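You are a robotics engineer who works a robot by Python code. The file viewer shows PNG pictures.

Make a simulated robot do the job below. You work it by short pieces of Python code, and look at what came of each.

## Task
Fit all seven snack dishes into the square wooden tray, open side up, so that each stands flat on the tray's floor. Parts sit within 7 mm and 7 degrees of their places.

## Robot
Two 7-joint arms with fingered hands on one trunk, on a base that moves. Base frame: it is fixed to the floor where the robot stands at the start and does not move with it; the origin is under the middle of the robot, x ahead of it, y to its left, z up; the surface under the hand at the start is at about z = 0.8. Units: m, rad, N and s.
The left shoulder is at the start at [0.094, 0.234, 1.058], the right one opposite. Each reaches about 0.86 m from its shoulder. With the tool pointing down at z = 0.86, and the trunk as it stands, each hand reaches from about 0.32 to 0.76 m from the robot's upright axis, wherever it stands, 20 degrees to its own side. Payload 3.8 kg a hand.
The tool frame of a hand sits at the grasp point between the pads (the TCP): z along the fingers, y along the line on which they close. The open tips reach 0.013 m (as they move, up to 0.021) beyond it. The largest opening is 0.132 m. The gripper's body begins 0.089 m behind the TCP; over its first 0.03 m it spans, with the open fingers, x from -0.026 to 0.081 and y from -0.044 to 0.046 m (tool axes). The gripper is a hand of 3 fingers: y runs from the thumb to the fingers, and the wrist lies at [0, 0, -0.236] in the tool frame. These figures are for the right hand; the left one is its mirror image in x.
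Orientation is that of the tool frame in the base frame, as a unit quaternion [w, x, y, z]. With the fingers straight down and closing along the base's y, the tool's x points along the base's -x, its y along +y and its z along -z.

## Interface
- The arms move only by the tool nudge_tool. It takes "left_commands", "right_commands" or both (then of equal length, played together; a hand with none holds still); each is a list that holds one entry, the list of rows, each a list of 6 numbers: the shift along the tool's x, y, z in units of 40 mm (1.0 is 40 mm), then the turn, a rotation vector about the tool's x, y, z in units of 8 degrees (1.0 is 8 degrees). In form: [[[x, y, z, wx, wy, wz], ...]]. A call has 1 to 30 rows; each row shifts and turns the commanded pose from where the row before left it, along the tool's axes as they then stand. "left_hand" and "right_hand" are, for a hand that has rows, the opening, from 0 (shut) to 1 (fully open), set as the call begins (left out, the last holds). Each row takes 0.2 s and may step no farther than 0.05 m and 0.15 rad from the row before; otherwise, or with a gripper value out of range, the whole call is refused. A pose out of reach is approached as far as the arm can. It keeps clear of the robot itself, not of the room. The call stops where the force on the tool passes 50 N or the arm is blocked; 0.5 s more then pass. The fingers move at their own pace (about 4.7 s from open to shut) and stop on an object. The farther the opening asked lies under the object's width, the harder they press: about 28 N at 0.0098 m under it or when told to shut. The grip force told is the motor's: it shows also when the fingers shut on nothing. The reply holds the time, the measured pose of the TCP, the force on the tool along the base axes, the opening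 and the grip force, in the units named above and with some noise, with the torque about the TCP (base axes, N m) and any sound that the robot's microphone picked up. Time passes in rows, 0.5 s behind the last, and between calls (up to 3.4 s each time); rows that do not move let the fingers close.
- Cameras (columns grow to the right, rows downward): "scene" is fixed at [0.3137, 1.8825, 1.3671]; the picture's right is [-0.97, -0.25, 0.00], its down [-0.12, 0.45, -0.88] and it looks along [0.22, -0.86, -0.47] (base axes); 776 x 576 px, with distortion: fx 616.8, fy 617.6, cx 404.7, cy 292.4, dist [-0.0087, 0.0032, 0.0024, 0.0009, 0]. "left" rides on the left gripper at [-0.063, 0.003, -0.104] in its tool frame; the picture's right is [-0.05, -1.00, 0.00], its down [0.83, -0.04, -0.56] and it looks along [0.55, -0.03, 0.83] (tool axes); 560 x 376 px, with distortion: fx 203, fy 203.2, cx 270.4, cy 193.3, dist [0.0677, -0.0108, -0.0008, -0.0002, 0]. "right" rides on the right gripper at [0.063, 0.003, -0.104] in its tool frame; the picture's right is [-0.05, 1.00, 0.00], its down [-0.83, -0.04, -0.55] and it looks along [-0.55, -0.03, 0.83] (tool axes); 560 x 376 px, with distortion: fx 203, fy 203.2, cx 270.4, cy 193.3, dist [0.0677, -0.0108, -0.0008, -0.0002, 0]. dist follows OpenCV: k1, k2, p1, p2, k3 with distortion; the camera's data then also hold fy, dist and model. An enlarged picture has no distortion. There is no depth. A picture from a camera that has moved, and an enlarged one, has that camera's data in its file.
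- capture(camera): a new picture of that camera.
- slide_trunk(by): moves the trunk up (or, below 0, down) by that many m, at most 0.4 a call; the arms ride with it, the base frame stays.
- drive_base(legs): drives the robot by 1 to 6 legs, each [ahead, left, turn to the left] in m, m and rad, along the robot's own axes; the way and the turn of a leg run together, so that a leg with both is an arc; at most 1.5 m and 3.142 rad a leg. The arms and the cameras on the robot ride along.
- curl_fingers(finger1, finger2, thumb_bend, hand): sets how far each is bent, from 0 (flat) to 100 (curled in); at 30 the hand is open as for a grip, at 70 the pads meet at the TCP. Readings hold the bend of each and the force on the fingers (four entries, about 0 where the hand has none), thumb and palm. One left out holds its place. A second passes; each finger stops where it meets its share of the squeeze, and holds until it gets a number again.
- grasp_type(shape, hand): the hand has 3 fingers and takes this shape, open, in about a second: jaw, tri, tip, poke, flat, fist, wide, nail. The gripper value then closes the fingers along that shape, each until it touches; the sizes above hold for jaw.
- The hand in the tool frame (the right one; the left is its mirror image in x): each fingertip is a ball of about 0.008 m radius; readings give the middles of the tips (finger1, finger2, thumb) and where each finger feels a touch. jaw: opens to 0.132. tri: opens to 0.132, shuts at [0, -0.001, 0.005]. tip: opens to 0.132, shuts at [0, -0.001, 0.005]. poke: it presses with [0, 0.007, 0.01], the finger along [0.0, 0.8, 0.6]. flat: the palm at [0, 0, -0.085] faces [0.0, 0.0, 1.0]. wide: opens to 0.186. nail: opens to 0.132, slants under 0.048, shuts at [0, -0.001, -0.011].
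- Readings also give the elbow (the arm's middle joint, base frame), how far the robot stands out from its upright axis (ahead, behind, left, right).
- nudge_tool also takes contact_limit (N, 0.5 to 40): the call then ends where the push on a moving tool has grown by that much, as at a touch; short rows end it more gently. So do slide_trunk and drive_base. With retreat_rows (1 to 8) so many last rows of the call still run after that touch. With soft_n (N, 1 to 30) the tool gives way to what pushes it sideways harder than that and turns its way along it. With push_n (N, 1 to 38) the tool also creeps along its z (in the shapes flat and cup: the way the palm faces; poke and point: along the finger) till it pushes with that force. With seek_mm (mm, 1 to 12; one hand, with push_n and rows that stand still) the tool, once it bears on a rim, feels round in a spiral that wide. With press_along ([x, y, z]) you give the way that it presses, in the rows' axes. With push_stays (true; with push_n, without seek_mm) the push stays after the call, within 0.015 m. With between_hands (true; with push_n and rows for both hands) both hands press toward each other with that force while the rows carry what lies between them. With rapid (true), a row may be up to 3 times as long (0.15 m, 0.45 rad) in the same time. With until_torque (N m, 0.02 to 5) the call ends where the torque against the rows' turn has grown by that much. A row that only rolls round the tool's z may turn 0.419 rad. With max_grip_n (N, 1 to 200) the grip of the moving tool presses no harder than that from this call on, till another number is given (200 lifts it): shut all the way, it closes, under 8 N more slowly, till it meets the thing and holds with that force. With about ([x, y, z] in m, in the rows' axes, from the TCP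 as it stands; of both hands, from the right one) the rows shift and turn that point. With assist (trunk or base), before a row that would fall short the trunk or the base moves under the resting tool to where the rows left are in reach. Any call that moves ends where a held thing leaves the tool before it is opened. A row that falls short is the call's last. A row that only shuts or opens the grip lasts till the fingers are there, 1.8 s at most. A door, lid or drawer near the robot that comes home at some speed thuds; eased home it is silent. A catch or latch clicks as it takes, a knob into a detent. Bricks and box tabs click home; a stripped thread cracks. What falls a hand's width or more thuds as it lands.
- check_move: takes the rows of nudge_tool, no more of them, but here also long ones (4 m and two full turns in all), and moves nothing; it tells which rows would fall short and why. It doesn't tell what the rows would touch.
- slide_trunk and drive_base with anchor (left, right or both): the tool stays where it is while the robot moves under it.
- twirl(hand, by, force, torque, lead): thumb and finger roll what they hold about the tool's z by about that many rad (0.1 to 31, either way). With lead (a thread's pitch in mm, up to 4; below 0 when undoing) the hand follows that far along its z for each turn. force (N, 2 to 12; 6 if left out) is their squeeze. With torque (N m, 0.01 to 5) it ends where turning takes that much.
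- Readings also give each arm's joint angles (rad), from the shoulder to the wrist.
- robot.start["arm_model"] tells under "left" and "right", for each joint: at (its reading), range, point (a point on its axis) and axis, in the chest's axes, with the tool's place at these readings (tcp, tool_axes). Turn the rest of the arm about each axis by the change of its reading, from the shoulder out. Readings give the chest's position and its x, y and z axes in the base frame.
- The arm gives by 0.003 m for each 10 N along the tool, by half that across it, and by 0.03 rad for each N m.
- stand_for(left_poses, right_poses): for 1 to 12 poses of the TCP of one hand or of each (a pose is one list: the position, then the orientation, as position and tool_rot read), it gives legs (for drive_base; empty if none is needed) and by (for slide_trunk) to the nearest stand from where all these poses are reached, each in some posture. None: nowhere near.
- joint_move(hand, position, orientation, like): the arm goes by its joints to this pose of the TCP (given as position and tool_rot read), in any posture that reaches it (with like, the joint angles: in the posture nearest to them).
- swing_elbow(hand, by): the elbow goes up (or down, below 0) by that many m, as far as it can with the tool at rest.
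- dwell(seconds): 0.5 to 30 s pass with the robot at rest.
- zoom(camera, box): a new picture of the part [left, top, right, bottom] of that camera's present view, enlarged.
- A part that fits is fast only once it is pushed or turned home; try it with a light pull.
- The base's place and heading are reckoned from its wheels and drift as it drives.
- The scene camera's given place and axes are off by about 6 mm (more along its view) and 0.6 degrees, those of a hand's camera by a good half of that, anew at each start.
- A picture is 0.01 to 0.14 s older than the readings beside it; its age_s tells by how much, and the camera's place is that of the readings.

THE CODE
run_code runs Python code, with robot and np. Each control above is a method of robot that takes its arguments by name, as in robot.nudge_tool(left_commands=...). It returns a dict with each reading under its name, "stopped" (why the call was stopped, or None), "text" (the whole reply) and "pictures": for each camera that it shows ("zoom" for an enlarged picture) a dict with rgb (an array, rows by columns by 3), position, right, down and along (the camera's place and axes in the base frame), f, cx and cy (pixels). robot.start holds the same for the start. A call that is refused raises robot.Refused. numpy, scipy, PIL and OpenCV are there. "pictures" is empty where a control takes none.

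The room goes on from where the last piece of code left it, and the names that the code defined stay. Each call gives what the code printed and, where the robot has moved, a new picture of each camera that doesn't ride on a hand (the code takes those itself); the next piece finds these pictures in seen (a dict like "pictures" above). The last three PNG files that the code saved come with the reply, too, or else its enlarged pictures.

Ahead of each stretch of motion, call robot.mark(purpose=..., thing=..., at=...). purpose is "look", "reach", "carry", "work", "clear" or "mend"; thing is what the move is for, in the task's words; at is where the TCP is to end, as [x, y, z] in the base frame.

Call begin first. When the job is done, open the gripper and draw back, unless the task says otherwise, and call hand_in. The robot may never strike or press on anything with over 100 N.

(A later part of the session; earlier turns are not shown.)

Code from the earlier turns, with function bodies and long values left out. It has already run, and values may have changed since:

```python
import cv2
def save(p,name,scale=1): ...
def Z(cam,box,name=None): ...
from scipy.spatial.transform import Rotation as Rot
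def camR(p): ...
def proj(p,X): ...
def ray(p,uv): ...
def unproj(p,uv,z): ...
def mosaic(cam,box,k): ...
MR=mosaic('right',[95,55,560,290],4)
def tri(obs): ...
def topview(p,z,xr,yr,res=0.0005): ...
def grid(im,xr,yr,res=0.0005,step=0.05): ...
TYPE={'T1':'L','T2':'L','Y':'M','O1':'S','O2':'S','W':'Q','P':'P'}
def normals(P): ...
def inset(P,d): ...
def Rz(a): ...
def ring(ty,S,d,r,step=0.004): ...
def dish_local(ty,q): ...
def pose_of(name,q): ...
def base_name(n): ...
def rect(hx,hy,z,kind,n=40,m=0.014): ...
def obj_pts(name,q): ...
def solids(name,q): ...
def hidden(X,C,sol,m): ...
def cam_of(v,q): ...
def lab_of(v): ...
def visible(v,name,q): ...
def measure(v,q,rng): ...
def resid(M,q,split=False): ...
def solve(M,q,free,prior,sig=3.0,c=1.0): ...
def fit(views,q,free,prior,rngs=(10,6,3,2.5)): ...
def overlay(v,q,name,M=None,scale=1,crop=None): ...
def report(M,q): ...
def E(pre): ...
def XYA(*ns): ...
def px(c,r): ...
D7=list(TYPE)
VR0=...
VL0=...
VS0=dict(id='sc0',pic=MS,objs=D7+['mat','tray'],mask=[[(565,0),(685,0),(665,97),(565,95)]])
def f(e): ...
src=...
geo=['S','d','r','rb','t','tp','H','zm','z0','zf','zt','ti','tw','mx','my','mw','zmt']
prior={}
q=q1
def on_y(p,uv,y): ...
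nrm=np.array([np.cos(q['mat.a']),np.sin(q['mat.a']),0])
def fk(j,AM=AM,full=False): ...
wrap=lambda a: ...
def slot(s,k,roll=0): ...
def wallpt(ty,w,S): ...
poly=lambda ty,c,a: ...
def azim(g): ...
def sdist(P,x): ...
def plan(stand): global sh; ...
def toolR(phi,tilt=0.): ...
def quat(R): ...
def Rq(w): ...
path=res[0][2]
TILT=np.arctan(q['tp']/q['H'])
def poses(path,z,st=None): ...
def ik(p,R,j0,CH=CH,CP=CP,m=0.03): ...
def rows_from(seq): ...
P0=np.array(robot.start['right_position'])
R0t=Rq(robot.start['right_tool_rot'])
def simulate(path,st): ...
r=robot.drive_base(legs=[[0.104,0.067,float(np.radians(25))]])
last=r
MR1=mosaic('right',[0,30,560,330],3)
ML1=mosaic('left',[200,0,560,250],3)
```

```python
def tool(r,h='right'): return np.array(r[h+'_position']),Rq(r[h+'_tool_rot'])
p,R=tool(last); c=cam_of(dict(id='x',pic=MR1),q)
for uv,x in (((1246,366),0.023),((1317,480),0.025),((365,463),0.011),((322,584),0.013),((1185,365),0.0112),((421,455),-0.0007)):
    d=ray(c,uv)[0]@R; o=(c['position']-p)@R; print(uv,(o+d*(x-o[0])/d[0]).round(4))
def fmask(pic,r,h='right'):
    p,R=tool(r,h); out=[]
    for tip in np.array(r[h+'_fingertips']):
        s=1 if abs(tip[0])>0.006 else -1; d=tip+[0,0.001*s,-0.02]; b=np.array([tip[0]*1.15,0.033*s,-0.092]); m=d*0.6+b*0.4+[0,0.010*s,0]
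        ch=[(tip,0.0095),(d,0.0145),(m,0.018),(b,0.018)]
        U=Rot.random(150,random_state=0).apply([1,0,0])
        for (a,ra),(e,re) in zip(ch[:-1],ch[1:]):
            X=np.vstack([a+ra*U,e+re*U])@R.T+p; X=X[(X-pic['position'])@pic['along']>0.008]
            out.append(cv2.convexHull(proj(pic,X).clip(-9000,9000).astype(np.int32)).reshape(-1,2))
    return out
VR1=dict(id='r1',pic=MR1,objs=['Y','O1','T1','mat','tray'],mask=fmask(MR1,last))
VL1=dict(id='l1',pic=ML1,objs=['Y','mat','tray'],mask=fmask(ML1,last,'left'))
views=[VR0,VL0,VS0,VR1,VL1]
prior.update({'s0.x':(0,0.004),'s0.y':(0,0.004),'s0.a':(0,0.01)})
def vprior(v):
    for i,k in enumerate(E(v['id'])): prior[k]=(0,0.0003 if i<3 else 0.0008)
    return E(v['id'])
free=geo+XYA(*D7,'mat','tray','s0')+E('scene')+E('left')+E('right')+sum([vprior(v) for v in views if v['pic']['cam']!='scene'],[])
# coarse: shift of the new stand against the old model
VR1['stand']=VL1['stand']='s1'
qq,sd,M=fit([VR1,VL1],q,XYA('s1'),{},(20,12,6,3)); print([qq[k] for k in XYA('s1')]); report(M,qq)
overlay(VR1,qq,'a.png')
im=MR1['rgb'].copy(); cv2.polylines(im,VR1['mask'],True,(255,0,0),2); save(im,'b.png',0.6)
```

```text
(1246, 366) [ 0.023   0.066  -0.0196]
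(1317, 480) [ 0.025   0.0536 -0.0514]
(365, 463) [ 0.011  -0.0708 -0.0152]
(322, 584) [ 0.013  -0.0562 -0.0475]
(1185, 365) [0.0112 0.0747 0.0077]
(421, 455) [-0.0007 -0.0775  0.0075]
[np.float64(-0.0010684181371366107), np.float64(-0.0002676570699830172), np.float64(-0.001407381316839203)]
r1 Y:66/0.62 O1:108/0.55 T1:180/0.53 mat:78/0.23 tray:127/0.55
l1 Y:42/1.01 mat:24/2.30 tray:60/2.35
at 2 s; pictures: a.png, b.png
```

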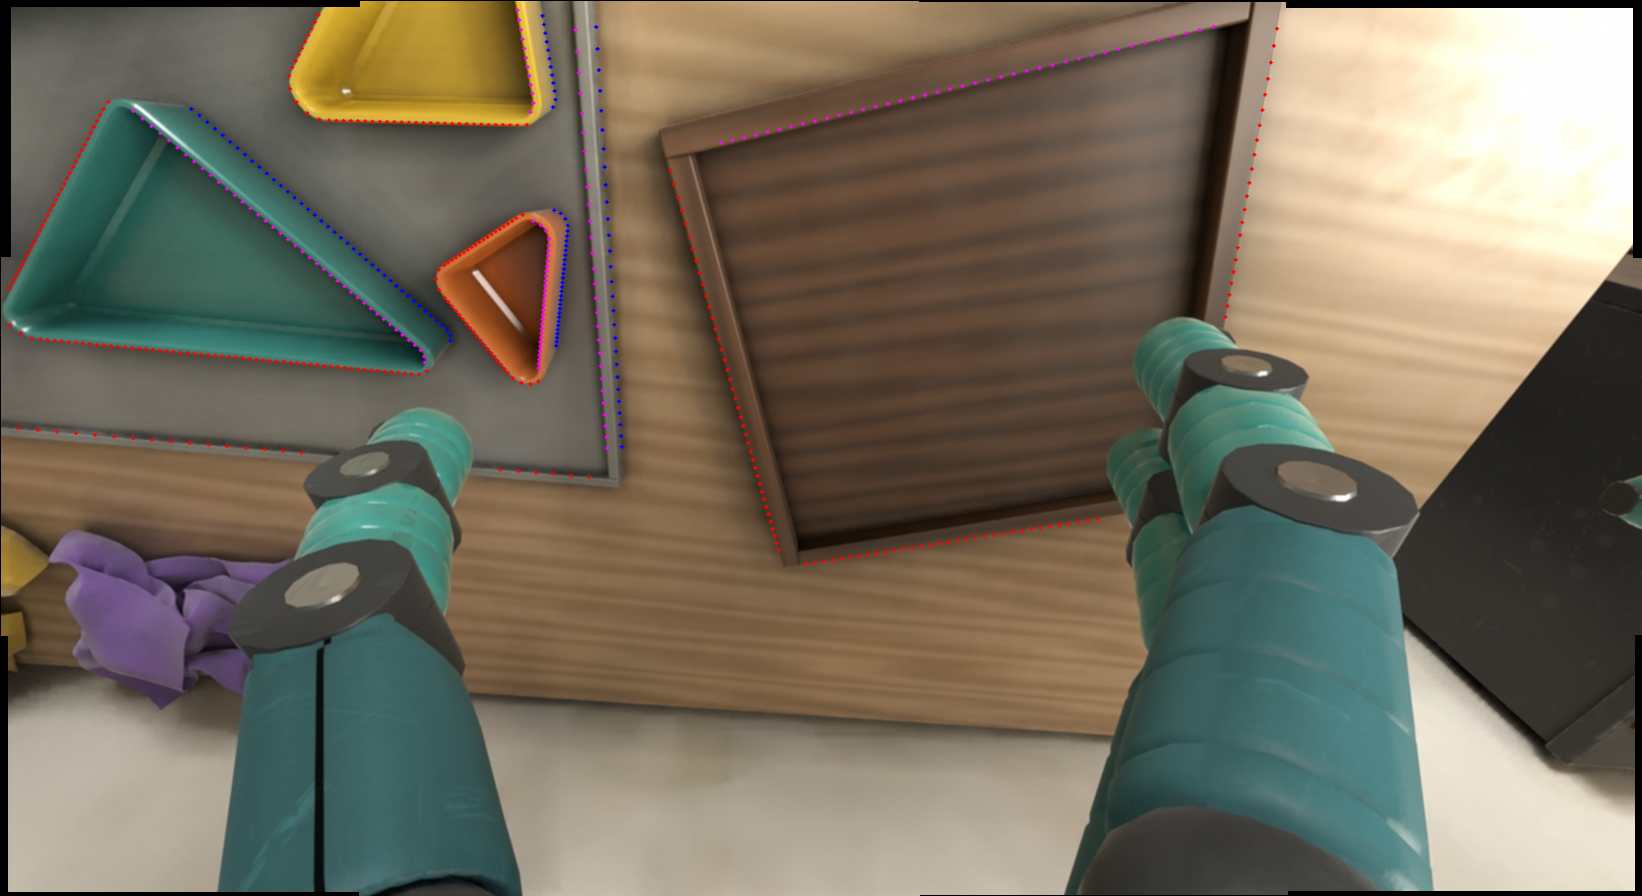

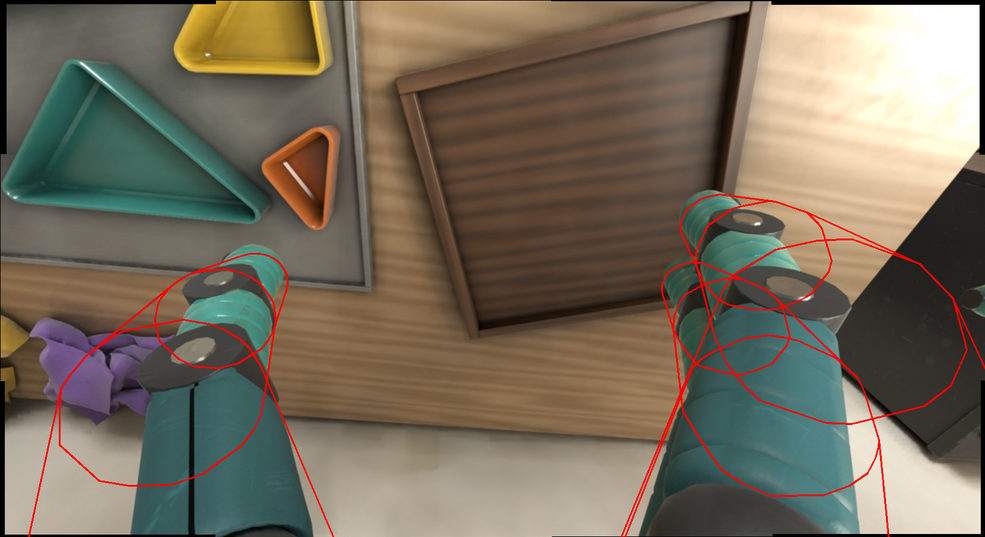

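```python
VR1.pop('stand'); VL1.pop('stand')
q,sd,M=fit(views,q,free,prior,(6,4,2.5))
def show(keys): print(' | '.join('%s %.4f(%.1f)'%(k,q[k],sd.get(k,0)*1000) for k in keys))
show(geo+XYA(*D7,'tray','s0')+E('right')+E('left')); report(M,q)
from scipy.spatial.transform import Slerp
def smooth_path(pts,rad):
    out=[pts[0]]
    for a,b,c in zip(pts[:-2],pts[1:-1],pts[2:]):
        la,lc=np.linalg.norm(b-a),np.linalg.norm(c-b)
        ra=min(rad,la*0.5); rc=min(rad*1.5,lc*0.5); s=b+(a-b)*ra/la; e=b+(c-b)*rc/lc
        out+= [(1-t)**2*s+2*t*(1-t)*b+t*t*e for t in np.linspace(0,1,12)]
    return np.array(out+[pts[-1]])
def phi_of(R): return np.arctan2(-R[0,0],R[1,0])
def traj(p0,R0,vias,R1,v=0.04,w=0.13,rad=0.03,n=None,rot=(0,1),dphi=None,nmin=2):
    P=smooth_path([np.array(p0)]+[np.array(x,float) for x in vias],rad); s=np.r_[0,np.cumsum(np.linalg.norm(np.diff(P,axis=0),axis=1))]
    d=wrap(phi_of(R1)-phi_of(R0))
    if dphi is not None: d=dphi+wrap(d-dphi)
    rest=Rot.from_matrix((Rz(d)@R0).T@R1).as_rotvec()
    for N in range(n or nmin,200):
        t=np.arange(N+1)/N; u=0.25*t+0.75*(t*t*(3-2*t))
        ta,tb=np.interp(rot,u,t); k=np.clip((t-ta)/(tb-ta),0,1); k=0.6*k+0.4*k*k*(3-2*k)
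        seq=[(np.array([np.interp(x*s[-1],s,P[:,i]) for i in range(3)]),Rz(d*y)@R0@Rot.from_rotvec(rest*y).as_matrix()) for x,y in zip(u,k)]
        rows=np.array(rows_from(seq))
        if np.linalg.norm(rows[:,:3],axis=1).max()*0.04<=v and np.linalg.norm(rows[:,3:],axis=1).max()*np.radians(8)<=w: return rows.tolist()
def brief(r):
    print('t',r['time'],'stopped',r['stopped'],*['%s %s'%(k,r['right_'+k]) for k in ('position','wrist_force','ft_torque','width','gripper_force','finger forces','fingertips','joint angles')],'chest',r['chest position'],sep='; ')
    for l in r['text'].split('\n'):
        if not l.startswith(('left_','right_','time','trunk','robot x','stands','chest')) or 'touch' in l: print('  >',l)
def err(r,p,R):
    a,A=tool(r); print('pose error mm',((a-p)*1000).round(1),'deg',np.degrees(Rot.from_matrix(A@R.T).as_rotvec()).round(2))
TILT=np.arctan(q['tp']/q['H'])
def grip_local(n,w,sg,depth=0.0095,along=0.,tilt=None):
    g,nn=wallpt(TYPE[n],w,q['S']); tl=np.arctan(q['tp']/q['H'])
    g=g-nn*(q['d']+q['t']/2+depth*np.tan(tl))+along*np.array([-nn[1],nn[0]])
    R=toolR(np.arctan2(sg*nn[1],sg*nn[0]),sg*(tl if tilt is None else tilt))
    return np.r_[g,q['H']-depth]+R[:,1]*0.0005,R
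def grip_world(n,*a,**k):
    p,R=grip_local(base_name(n),*a,**k); A,t=pose_of(n,q); return A@p+t,A@R
pg,Rg=grip_world('Y',0,-1); pre=pg-Rg[:,2]*0.05; print(pg,pre,np.degrees(phi_of(Rg)))
p,R=tool(last); rows=traj(p,R,[pre-Rg[:,2]*0.05,pre],Rg,n=17,rad=0.08)
pl,Rl=tool(last,'left'); lrows=traj(pl,Rl,[pl+Rl@[0.08,0.09,0]],Rl,n=len(rows))
print(len(rows),robot.check_move(right_commands=[rows],left_commands=[lrows])['text'])
```

```text
S 0.2592(1.5) | d 0.0010(0.2) | r 0.0110(0.2) | rb 0.0072(0.5) | t 0.0033(0.3) | tp 0.0039(0.3) | H 0.0329(0.4) | zm 0.8080(2.1) | z0 0.7996(2.1) | zf 0.8100(2.1) | zt 0.8239(2.1) | ti 0.2583(1.1) | tw 0.0126(0.5) | mx 0.1862(0.8) | my 0.2496(1.0) | mw 0.0062(0.4) | zmt 0.8124(2.1) | T1.x 0.7347(2.5) | T1.y -0.1347(2.9) | T1.a 1.8634(3.3) | T2.x 0.5943(2.5) | T2.y -0.2139(3.0) | T2.a 2.1016(3.4) | Y.x 0.5710(2.2) | Y.y -0.0345(2.6) | Y.a -0.4142(3.9) | O1.x 0.6823(2.3) | O1.y 0.0169(2.5) | O1.a -3.0429(8.2) | O2.x 0.5916(2.6) | O2.y -0.3287(3.4) | O2.a 2.9512(10.7) | W.x 0.7057(2.8) | W.y -0.3772(3.6) | W.a 2.9887(13.8) | P.x 0.8195(2.9) | P.y -0.3156(3.4) | P.a 2.6452(6.4) | tray.x 0.6164(2.0) | tray.y 0.2623(2.0) | tray.a 0.5986(2.7) | s0.x 0.0010(1.2) | s0.y -0.0007(1.7) | s0.a 0.0019(1.6) | right.e0 0.0009(2.2) | right.e1 0.0017(2.0) | right.e2 0.0005(1.9) | right.e3 0.0016(1.6) | right.e4 -0.0032(1.7) | right.e5 -0.0003(2.0) | left.e0 0.0010(1.9) | left.e1 0.0004(1.9) | left.e2 0.0012(1.8) | left.e3 0.0021(2.3) | left.e4 -0.0009(2.0) | left.e5 0.0037(2.2)
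r0 T1:223/0.21 T2:183/0.25 Y:147/0.18 O1:81/0.26 O2:107/0.22 W:105/0.22 P:131/0.24 mat:156/0.13 tray:45/0.26
l0 Y:163/0.23 O1:30/0.32 T2:58/0.21 mat:66/0.22 tray:91/0.27
sc0 T1:95/0.38 T2:166/0.29 Y:137/0.38 O1:98/0.17 O2:74/0.40 W:87/0.44 P:101/0.26 mat:90/0.40 tray:301/0.29
r1 Y:66/0.22 O1:108/0.22 T1:181/0.15 mat:78/0.23 tray:132/0.30
l1 Y:82/0.39 mat:28/0.39 tray:71/0.27
[ 0.56044301 -0.05851816  0.83141374] [ 0.55808837 -0.06387455  0.88107021] 66.27000154654215
17 every row is in reach
left fingertips at the last pose, as now bent (base frame): [[0.367, 0.608, 1.003], [0.346, 0.597, 1.003], [0.421, 0.468, 1.004]]
right fingertips at the last pose, as now bent (base frame): [[0.578, 0.01, 0.884], [0.6, 0.0, 0.884], [0.529, -0.131, 0.868]]
at 2 s; pictures: scene
```

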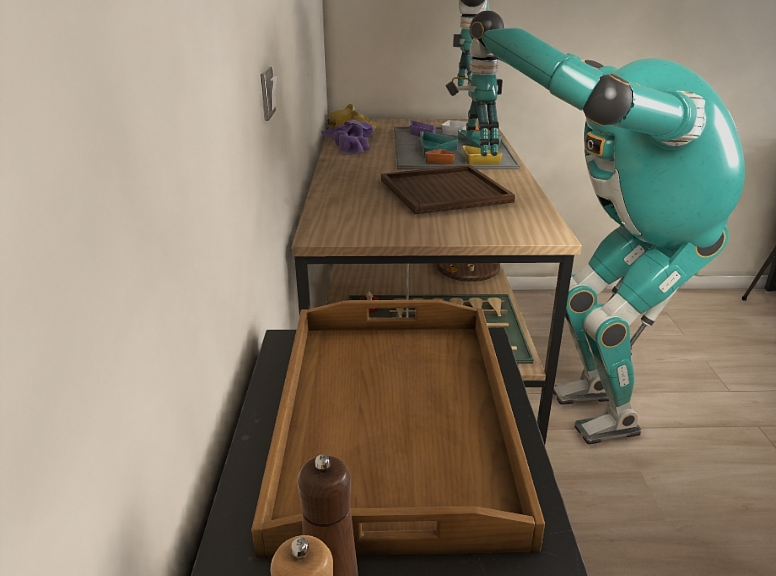

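```python
OPEN=0.020/0.132
robot.mark(purpose='reach',thing='yellow snack dish',at=pg.tolist())
last=r=robot.nudge_tool(right_commands=[rows],left_commands=[lrows],right_hand=OPEN); brief(r); err(r,pre,Rg)
MR2=mosaic('right',[0,0,560,300],3)
VR2=dict(id='r2',pic=MR2,objs=D7+['mat','tray'],mask=fmask(MR2,last),r=last)
overlay(VR2,q,'a.png')
MS2=mosaic('scene',[372,85,535,222],6); save(MS2,'b.png',1.5)
```

```text
t; 5.6; stopped; None; position [0.5608, -0.062, 0.88]; wrist_force [0.0, 1.2, 0.4]; ft_torque [-0.03, 0.0, -0.02]; width 0.0218; gripper_force 0.0; finger forces [0.1, 0.1, 0.0, 0.0, 0.0, 0.0]; fingertips [[0.0124, 0.0178, 0.0049], [-0.0122, 0.0184, 0.0052], [0.0, -0.0189, 0.0032]]; joint angles [1.855, 2.056, -1.278, 2.391, 1.841, -1.306, 0.066]; chest; [0.1273, 0.1058, 1.0499]
  > left joints allow a turn about the tool's z of: [2.269, -3.665]
  > right joints allow a turn about the tool's z of: [2.967, -2.967]
pose error mm [ 2.7  1.9 -1.1] deg [ 0.   -0.35  0.12]
at 6 s; pictures: scene, a.png, b.png
```

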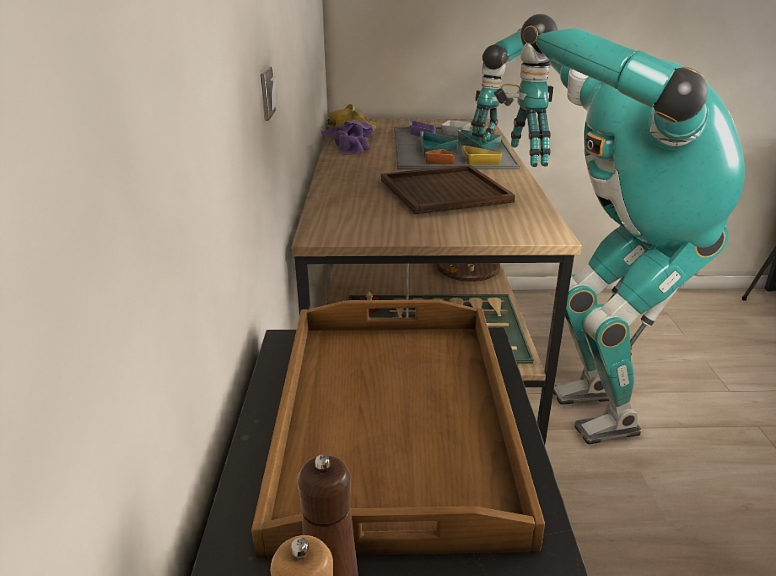

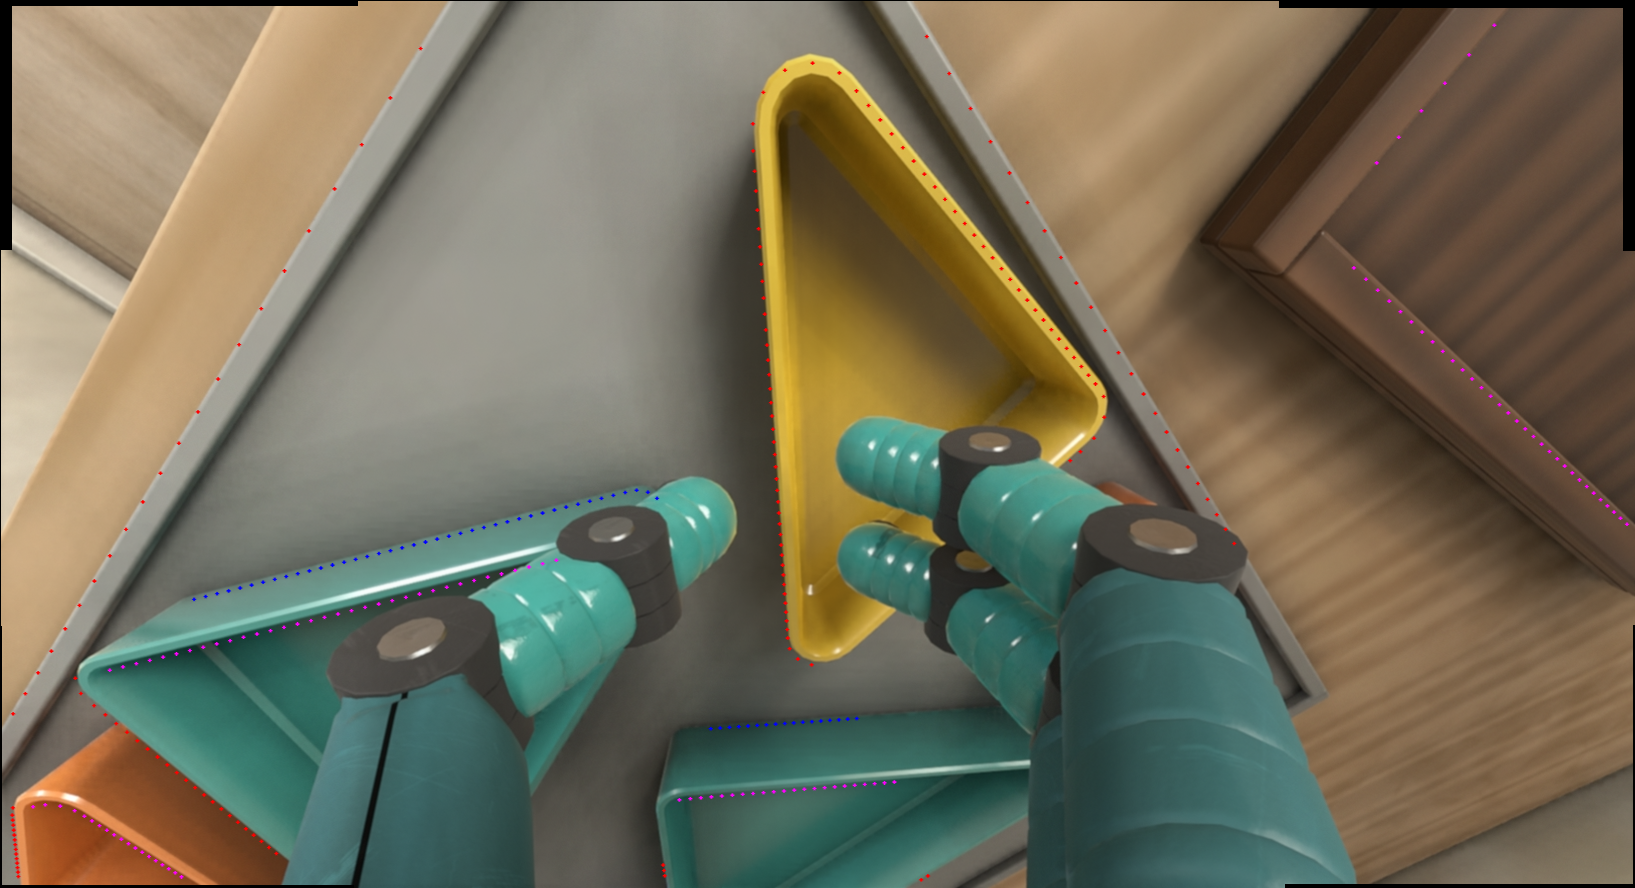

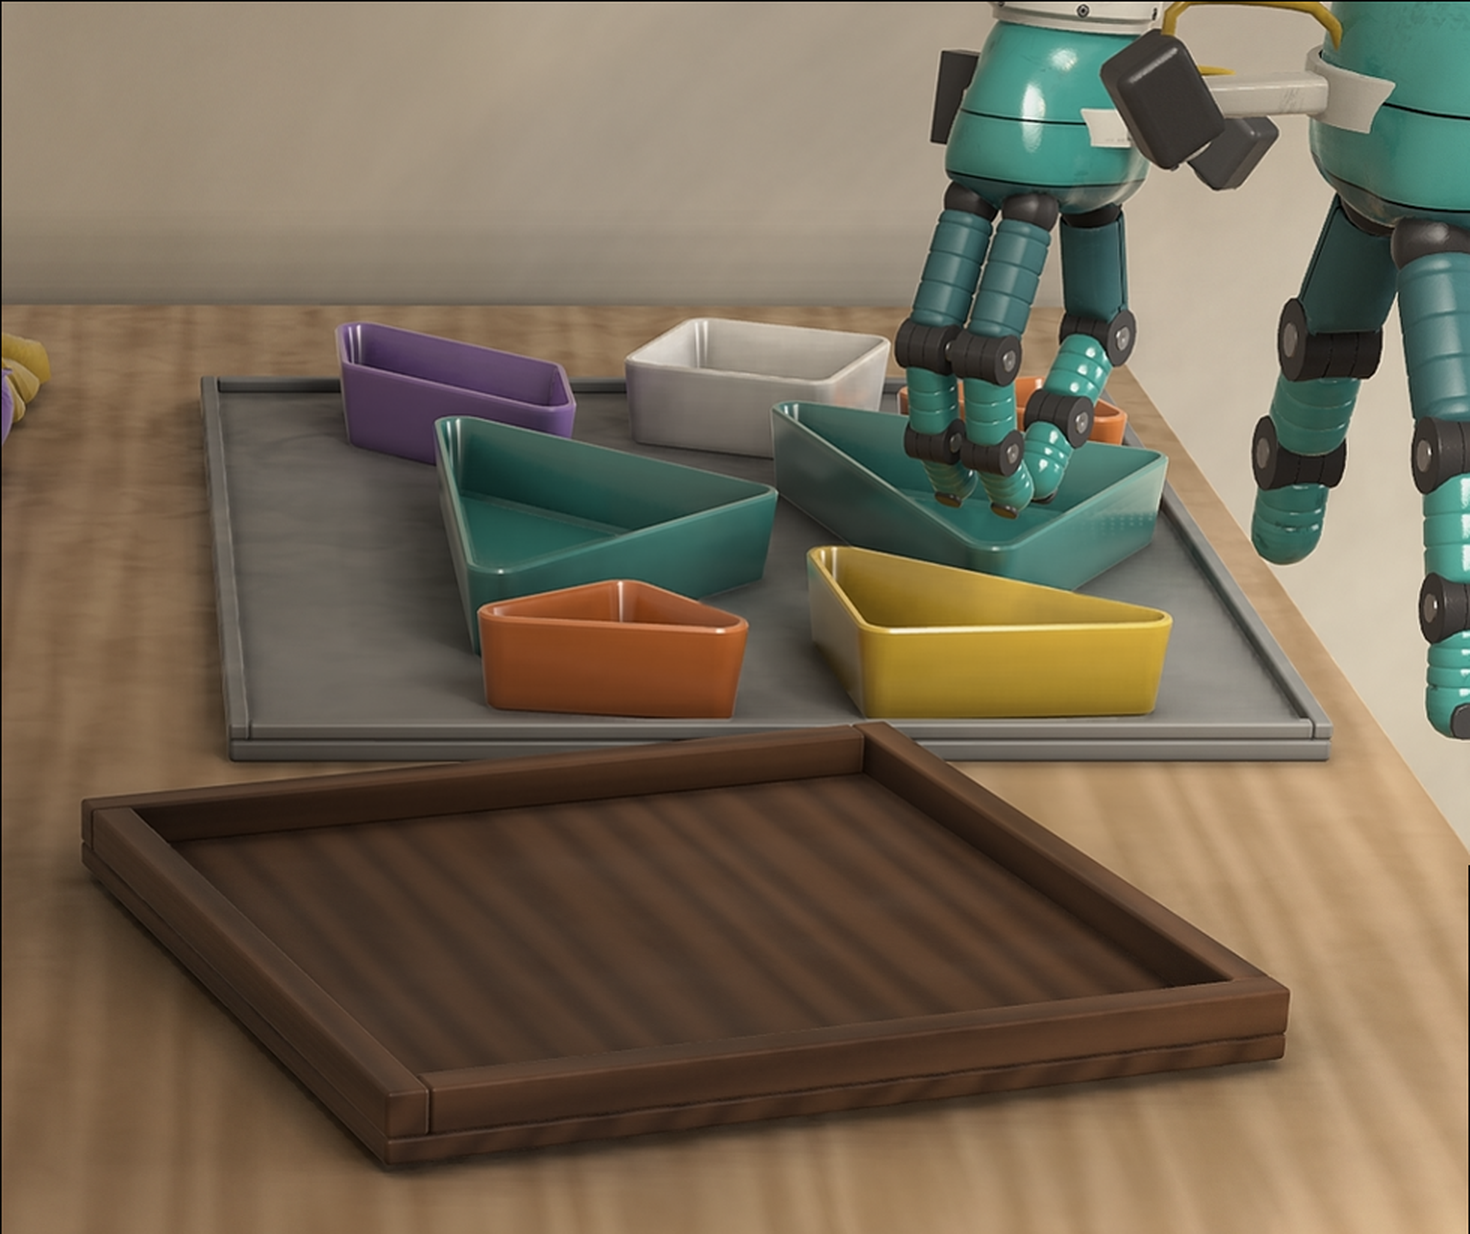

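```python
src=src.replace("return np.r_[r/sig,","return np.r_[r/sig,EXTRA(qq),")
open('fitlib.py','w').write(src); exec(src)
TIPOBS=[]
def EXTRA(qq):
    out=[]
    for v,X,uv,s in TIPOBS: out+=list((proj(cam_of(v,qq),X)[0]-uv)/s)
    return np.array(out)
def chain(tip):
    s=1 if abs(tip[0])>0.006 else -1; y=abs(tip[1]); f=lambda a,b:a+(b-a)*(y-0.018)/0.056
    if s>0: d=[tip[0],f(0.031,0.066),f(-0.017,-0.020)]; m=[tip[0],f(0.042,0.054),f(-0.050,-0.052)]
    else: d=[tip[0],-f(0.029,0.069),f(-0.016,-0.017)]; m=[tip[0],-f(0.046,0.056),f(-0.048,-0.049)]
    return [(np.array(tip),0.008),(np.array(d),0.0098),(np.array(m),0.012),(np.array([tip[0]*1.15,0.03*s,-0.098]),0.013)]
def fmask(pic,r,h='right'):
    p,R=tool(r,h); out=[]; U=Rot.random(150,random_state=0).apply([1,0,0]); c=cam_of(dict(id='x',pic=pic),q)
    for tip in np.array(r[h+'_fingertips']):
        ch=[(a,ra+e) for (a,ra),e in zip(chain(tip),(0.001,0.0045,0.005,0.004))]
        for (a,ra),(e,re) in zip(ch[:-1],ch[1:]):
            X=np.vstack([a+ra*U,e+re*U])@R.T+p; X=X[(X-c['position'])@c['along']>0.008]
            out.append(cv2.convexHull(proj(c,X).clip(-9000,9000).astype(np.int32)).reshape(-1,2))
    return out
p,R=tool(last); c=cam_of(dict(id='x',pic=MR2),q)
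print('cam in tool',(MR2['position']-p)@R, camR(MR2)@R)
for uv,x in (((990,441),0.023),((1163,535),0.025),((611,529),0.011),((412,638),0.013),((877,457),0.012),((876,561),-0.012),((695,518),0)):
    d=ray(c,uv)[0]@R; o=(c['position']-p)@R; print(uv,(o+d*(x-o[0])/d[0]).round(4))
VR2['mask']=fmask(MR2,last); VR2.pop('lab',None); VR2['w']=0.6
free+=vprior(VR2); views.append(VR2)
q,sd,M=fit(views,q,free,prior,(9,5,3))
show(geo+XYA(*D7,'tray','s0')+E('right')+E('r2')); report(M,q)
c=cam_of(dict(id='x',pic=MR2),q); print(proj(c,np.array(last['right_fingertips'])@R.T+p))
c=cam_of(dict(id='x',pic=MS2),q); u=proj(c,np.array(last['right_fingertips'])@R.T+p); print(u*1.5)
im=cv2.resize(MS2['rgb'],None,fx=6,fy=6,interpolation=cv2.INTER_CUBIC)
for a in u: cv2.circle(im,tuple(int(x) for x in (a+.5)*6),int(6*0.008*MS2['f']/1.95),(255,0,0),1)
save(im[1500:2200,3500:4500],'b.png')
overlay(VR2,q,'a.png')
```

```text
cam in tool [ 0.06388255  0.0023994  -0.10412167] [[-0.0522077   0.99863524  0.00141776]
 [-0.83090454 -0.04265128 -0.55477789]
 [-0.55396028 -0.0301417   0.83199728]]
(990, 441) [ 0.023   0.0317 -0.0126]
(1163, 535) [ 0.025   0.0418 -0.0455]
(611, 529) [ 0.011  -0.0303 -0.0137]
(412, 638) [ 0.013  -0.0484 -0.0433]
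(877, 457) [0.012  0.0167 0.0082]
(876, 561) [-0.012  0.017  0.008]
(695, 518) [ 0.     -0.0207  0.0089]
S 0.2593(1.2) | d 0.0010(0.2) | r 0.0111(0.2) | rb 0.0071(0.5) | t 0.0034(0.2) | tp 0.0040(0.3) | H 0.0328(0.4) | zm 0.8080(1.9) | z0 0.7997(1.9) | zf 0.8101(1.9) | zt 0.8239(1.8) | ti 0.2580(0.7) | tw 0.0128(0.4) | mx 0.1862(0.5) | my 0.2496(0.7) | mw 0.0063(0.4) | zmt 0.8124(1.9) | T1.x 0.7352(1.1) | T1.y -0.1333(1.1) | T1.a 1.8636(3.1) | T2.x 0.5949(1.0) | T2.y -0.2125(1.1) | T2.a 2.1016(3.1) | Y.x 0.5715(0.8) | Y.y -0.0331(0.8) | Y.a -0.4140(3.2) | O1.x 0.6828(1.0) | O1.y 0.0183(0.9) | O1.a -3.0429(8.0) | O2.x 0.5924(1.2) | O2.y -0.3273(1.2) | O2.a 2.9500(9.9) | W.x 0.7064(1.4) | W.y -0.3758(1.4) | W.a 2.9885(13.6) | P.x 0.8201(1.4) | P.y -0.3142(1.5) | P.a 2.6456(6.2) | tray.x 0.6168(0.9) | tray.y 0.2636(0.9) | tray.a 0.5990(2.4) | s0.x 0.0005(0.6) | s0.y -0.0003(1.0) | s0.a 0.0020(1.4) | right.e0 0.0020(0.8) | right.e1 0.0027(1.1) | right.e2 0.0010(1.6) | right.e3 0.0019(1.4) | right.e4 -0.0034(1.4) | right.e5 -0.0005(1.8) | r2.e0 -0.0000(0.3) | r2.e1 0.0001(0.3) | r2.e2 -0.0000(0.3) | r2.e3 -0.0001(0.8) | r2.e4 -0.0002(0.7) | r2.e5 -0.0000(0.7)
r0 T1:223/0.15 T2:183/0.26 Y:147/0.25 O1:80/0.28 O2:107/0.22 W:105/0.22 P:131/0.24 mat:156/0.17 tray:46/0.13
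l0 Y:163/0.24 O1:30/0.27 T2:58/0.19 mat:66/0.21 tray:91/0.30
sc0 T1:91/0.34 T2:178/0.23 Y:141/0.37 O1:99/0.18 O2:76/0.55 W:88/0.48 P:101/0.29 mat:92/0.44 tray:300/0.44
r1 Y:66/0.22 O1:108/0.21 T1:181/0.16 mat:79/0.27 tray:132/0.31
l1 Y:82/0.44 mat:28/0.51 tray:71/0.22
r2 T1:75/0.31 T2:81/0.24 Y:81/0.25 O2:36/0.47 mat:42/0.23 tray:37/0.07
[[879.38652212 456.2443966 ]
 [879.25703383 564.01374741]
 [694.14380911 526.40015824]]
[[1009.63513598  488.53523998]
 [ 948.60752777  477.38709285]
 [1034.20718465  469.97518014]]
at 6 s; pictures: b.png, a.png
```

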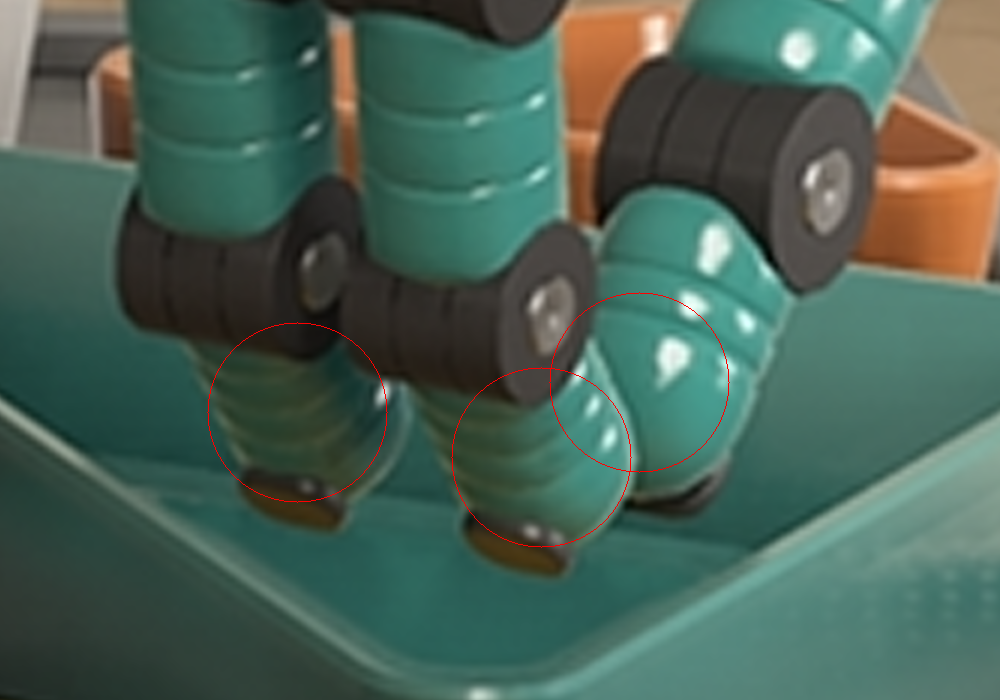

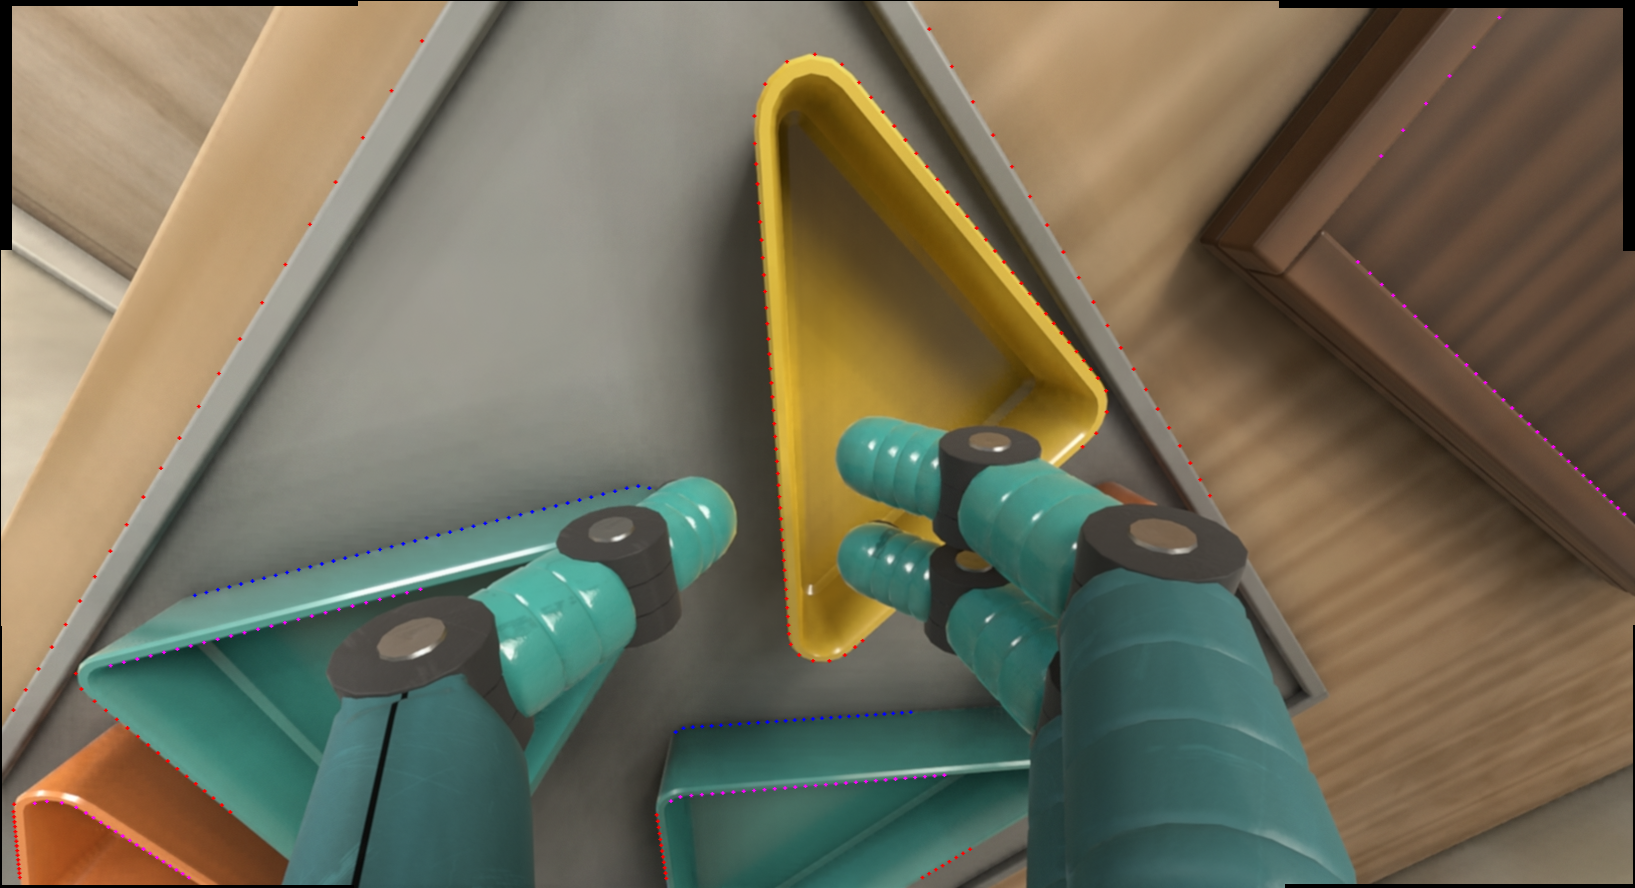

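```python
def clearance(p,R,width,names):
    tips=[[0.012,0.008+width/2,0.005],[-0.012,0.008+width/2,0.005],[0,-0.009-width/2,0.005]]; out={}
    for n in names:
        X,N,K=obj_pts(n,q); X=X[(K==0)|(K==2)]; best=1
        for tip in tips:
            ch=chain(tip)
            for (a,ra),(e,re) in zip(ch[:-1],ch[1:]):
                for t in np.linspace(0,1,6):
                    c=R@(a+(e-a)*t)+p; best=min(best,np.linalg.norm(X-c,axis=1).min()-(ra+(re-ra)*t))
        out[n]=round(float(best)*1000,1)
    return out
def tool_now():
    c=robot.capture(camera='right')['pictures']['right']; p,R=tool(last)
    return c
for m,r_ in ((MR,robot.start),(MR2,last)):
    p,R=tool(r_); print((m['position']-p)@R,Rot.from_matrix(camR(m)@R).as_rotvec())
print(tool_now()['position'],MR2['position'])
pg,Rg=grip_world('Y',0,-1,depth=0.0065,tilt=np.radians(9)); cl=clearance(pg,Rg,0.021,['T2','T1','O1','Y']); print(pg,cl)
assert cl['T2']>4
p,R=tool(last)
last=r=robot.nudge_tool(right_commands=[traj(p,R,[pg],Rg,n=5)]); brief(r); err(r,pg,Rg)
assert r['stopped'] is None and np.linalg.norm(tool(r)[0]-pg)<0.003
last=r=robot.nudge_tool(right_commands=[[[0]*6]],right_hand=0); brief(r); err(r,pg,Rg)
def handview(id,objs,k=3,box=(0,0,560,300)):
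    m=mosaic('right',list(box),k); return dict(id=id,pic=m,objs=list(objs),mask=fmask(m,last),r=last,w=0.6)
V=handview('r3',D7+['mat','tray']); overlay(V,q,'a.png')
```

```text
[ 0.06419207  0.0028     -0.10402859] [ 0.45115946  0.47606249 -1.57096088]
[ 0.06388255  0.0023994  -0.10412167] [ 0.45053325  0.47693293 -1.57112399]
[ 0.4977 -0.0454  0.9833] [ 0.4977 -0.0454  0.9833]
[ 0.56081433 -0.05748607  0.83442056] {'T2': 12.6, 'T1': 110.5, 'O1': 68.4, 'Y': 12.3}
t; 6.9; stopped; None; position [0.5596, -0.0577, 0.8358]; wrist_force [0.4, 0.4, 0.1]; ft_torque [-0.01, -0.05, 0.01]; width 0.0215; gripper_force 0.2; finger forces [0.0, 0.1, 0.0, 0.0, 0.1, 0.0]; fingertips [[0.0124, 0.0178, 0.0049], [-0.0122, 0.0184, 0.0052], [0.0, -0.0189, 0.0032]]; joint angles [1.752, 2.044, -1.354, 2.424, 1.714, -1.127, 0.098]; chest; [0.1274, 0.1057, 1.0499]
  > right joints allow a turn about the tool's z of: [2.793, -2.967]
pose error mm [-1.2 -0.2  1.4] deg [-0.05  0.17 -0.35]
t; 8.6; stopped; None; position [0.5597, -0.0578, 0.8356]; wrist_force [-0.2, -0.9, -0.1]; ft_torque [-0.01, -0.01, -0.05]; width 0.0015; gripper_force 28.0; finger forces [12.8, 12.7, 0.0, 0.0, 25.6, 0.0]; fingertips [[0.0123, 0.0072, 0.005], [-0.0117, 0.007, 0.0039], [-0.0002, -0.0074, 0.0027]]; joint angles [1.752, 2.044, -1.356, 2.424, 1.714, -1.127, 0.096]; chest; [0.1274, 0.1057, 1.0499]
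  > right_touch: [[0.0101, 0.0022, 0.0035], [-0.0126, 0.0019, 0.0036], [0.0, -0.0006, 0.0021]]
  > right joints allow a turn about the tool's z of: [2.793, -2.967]
pose error mm [-1.1 -0.3  1.2] deg [ 0.06  0.15 -0.35]
at 9 s; pictures: scene, a.png
```

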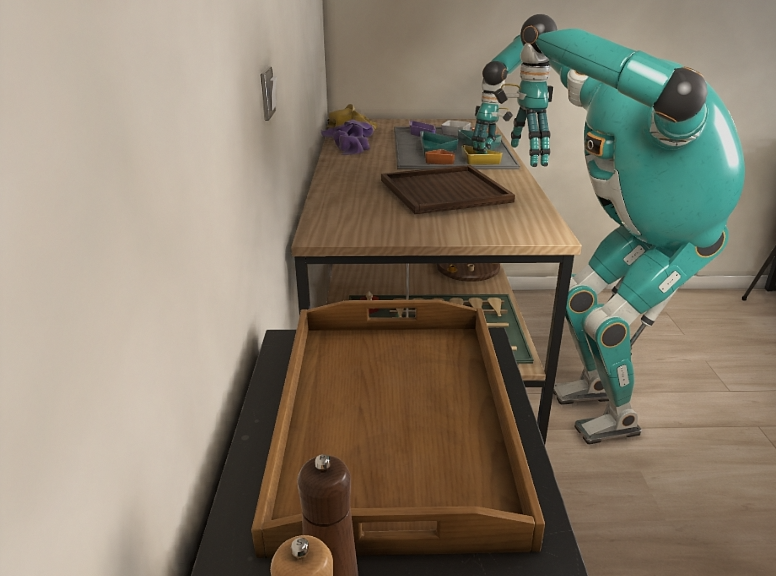

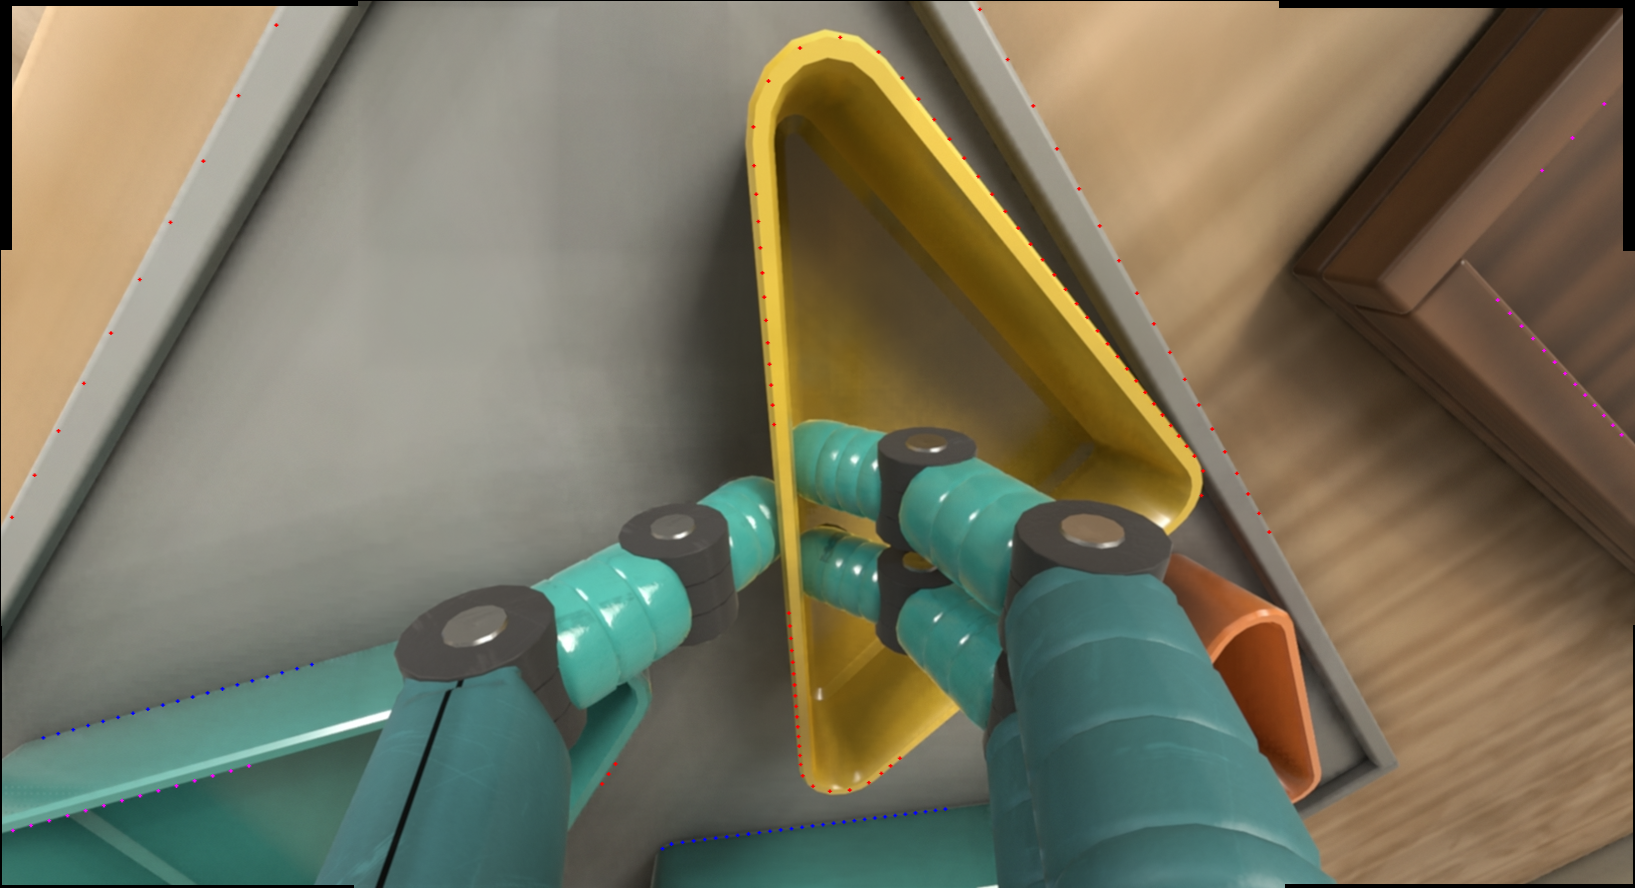

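```python
VR3=V
robot.mark(purpose='carry',thing='yellow snack dish',at=[0.522,0.281,0.838])
p,R=tool(last); A,t=pose_of('Y',q); inhand=(R.T@A,R.T@(t-p))
up=p+[0,0,0.05]
last=r=robot.nudge_tool(right_commands=[traj(p,R,[up],R,n=5)]); brief(r); err(r,up,R)
def set_pose(n,A,t):
    z=A[:,2]; ax=np.cross([0,0,1],z); rv=ax/max(1e-12,np.linalg.norm(ax))*np.arccos(np.clip(z[2],-1,1)); B=Rot.from_rotvec(rv).as_matrix().T@A
    q.update({n+'.x':t[0],n+'.y':t[1],n+'.z':t[2],n+'.rx':rv[0],n+'.ry':rv[1],n+'.a':np.arctan2(B[1,0],B[0,0])})
def SIX(n): return [n+s for s in('.x','.y','.z','.a','.rx','.ry')]
p,R=tool(last); set_pose('Y#1',R@inhand[0],R@inhand[1]+p)
V=handview('r4',['Y#1','T1','T2','O1','O2','mat','tray']); overlay(V,q,'a.png')
def sceneview(id,objs,box=(372,108,535,222)):
    m=mosaic('scene',list(box),6); return dict(id=id,pic=m,objs=list(objs),mask=fmask(m,last)+fmask(m,last,'left'))
VS=sceneview('sc4',['Y#1','T1','T2','O1','O2','W','P','mat','tray']); overlay(VS,q,'b.png',scale=1.5)
```

```text
t; 10.1; stopped; None; position [0.5594, -0.0586, 0.8846]; wrist_force [-0.2, 0.4, -2.1]; ft_torque [-0.02, 0.01, 0.05]; width 0.0011; gripper_force 28.1; finger forces [13.2, 12.6, 0.1, 0.1, 25.5, 0.1]; fingertips [[0.0123, 0.0072, 0.005], [-0.0117, 0.007, 0.0039], [-0.0002, -0.0074, 0.0027]]; joint angles [1.829, 2.077, -1.243, 2.396, 1.864, -1.269, 0.061]; chest; [0.1275, 0.1057, 1.0499]
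  > right_touch: [[0.0113, 0.0023, 0.0042], [-0.012, 0.0019, 0.0036], [0.0004, -0.0011, 0.0037]]
  > right joints allow a turn about the tool's z of: [2.967, -2.967]
pose error mm [-0.3 -0.8 -1. ] deg [-0.11  0.02 -0.  ]
at 10 s; pictures: scene, a.png, b.png
```

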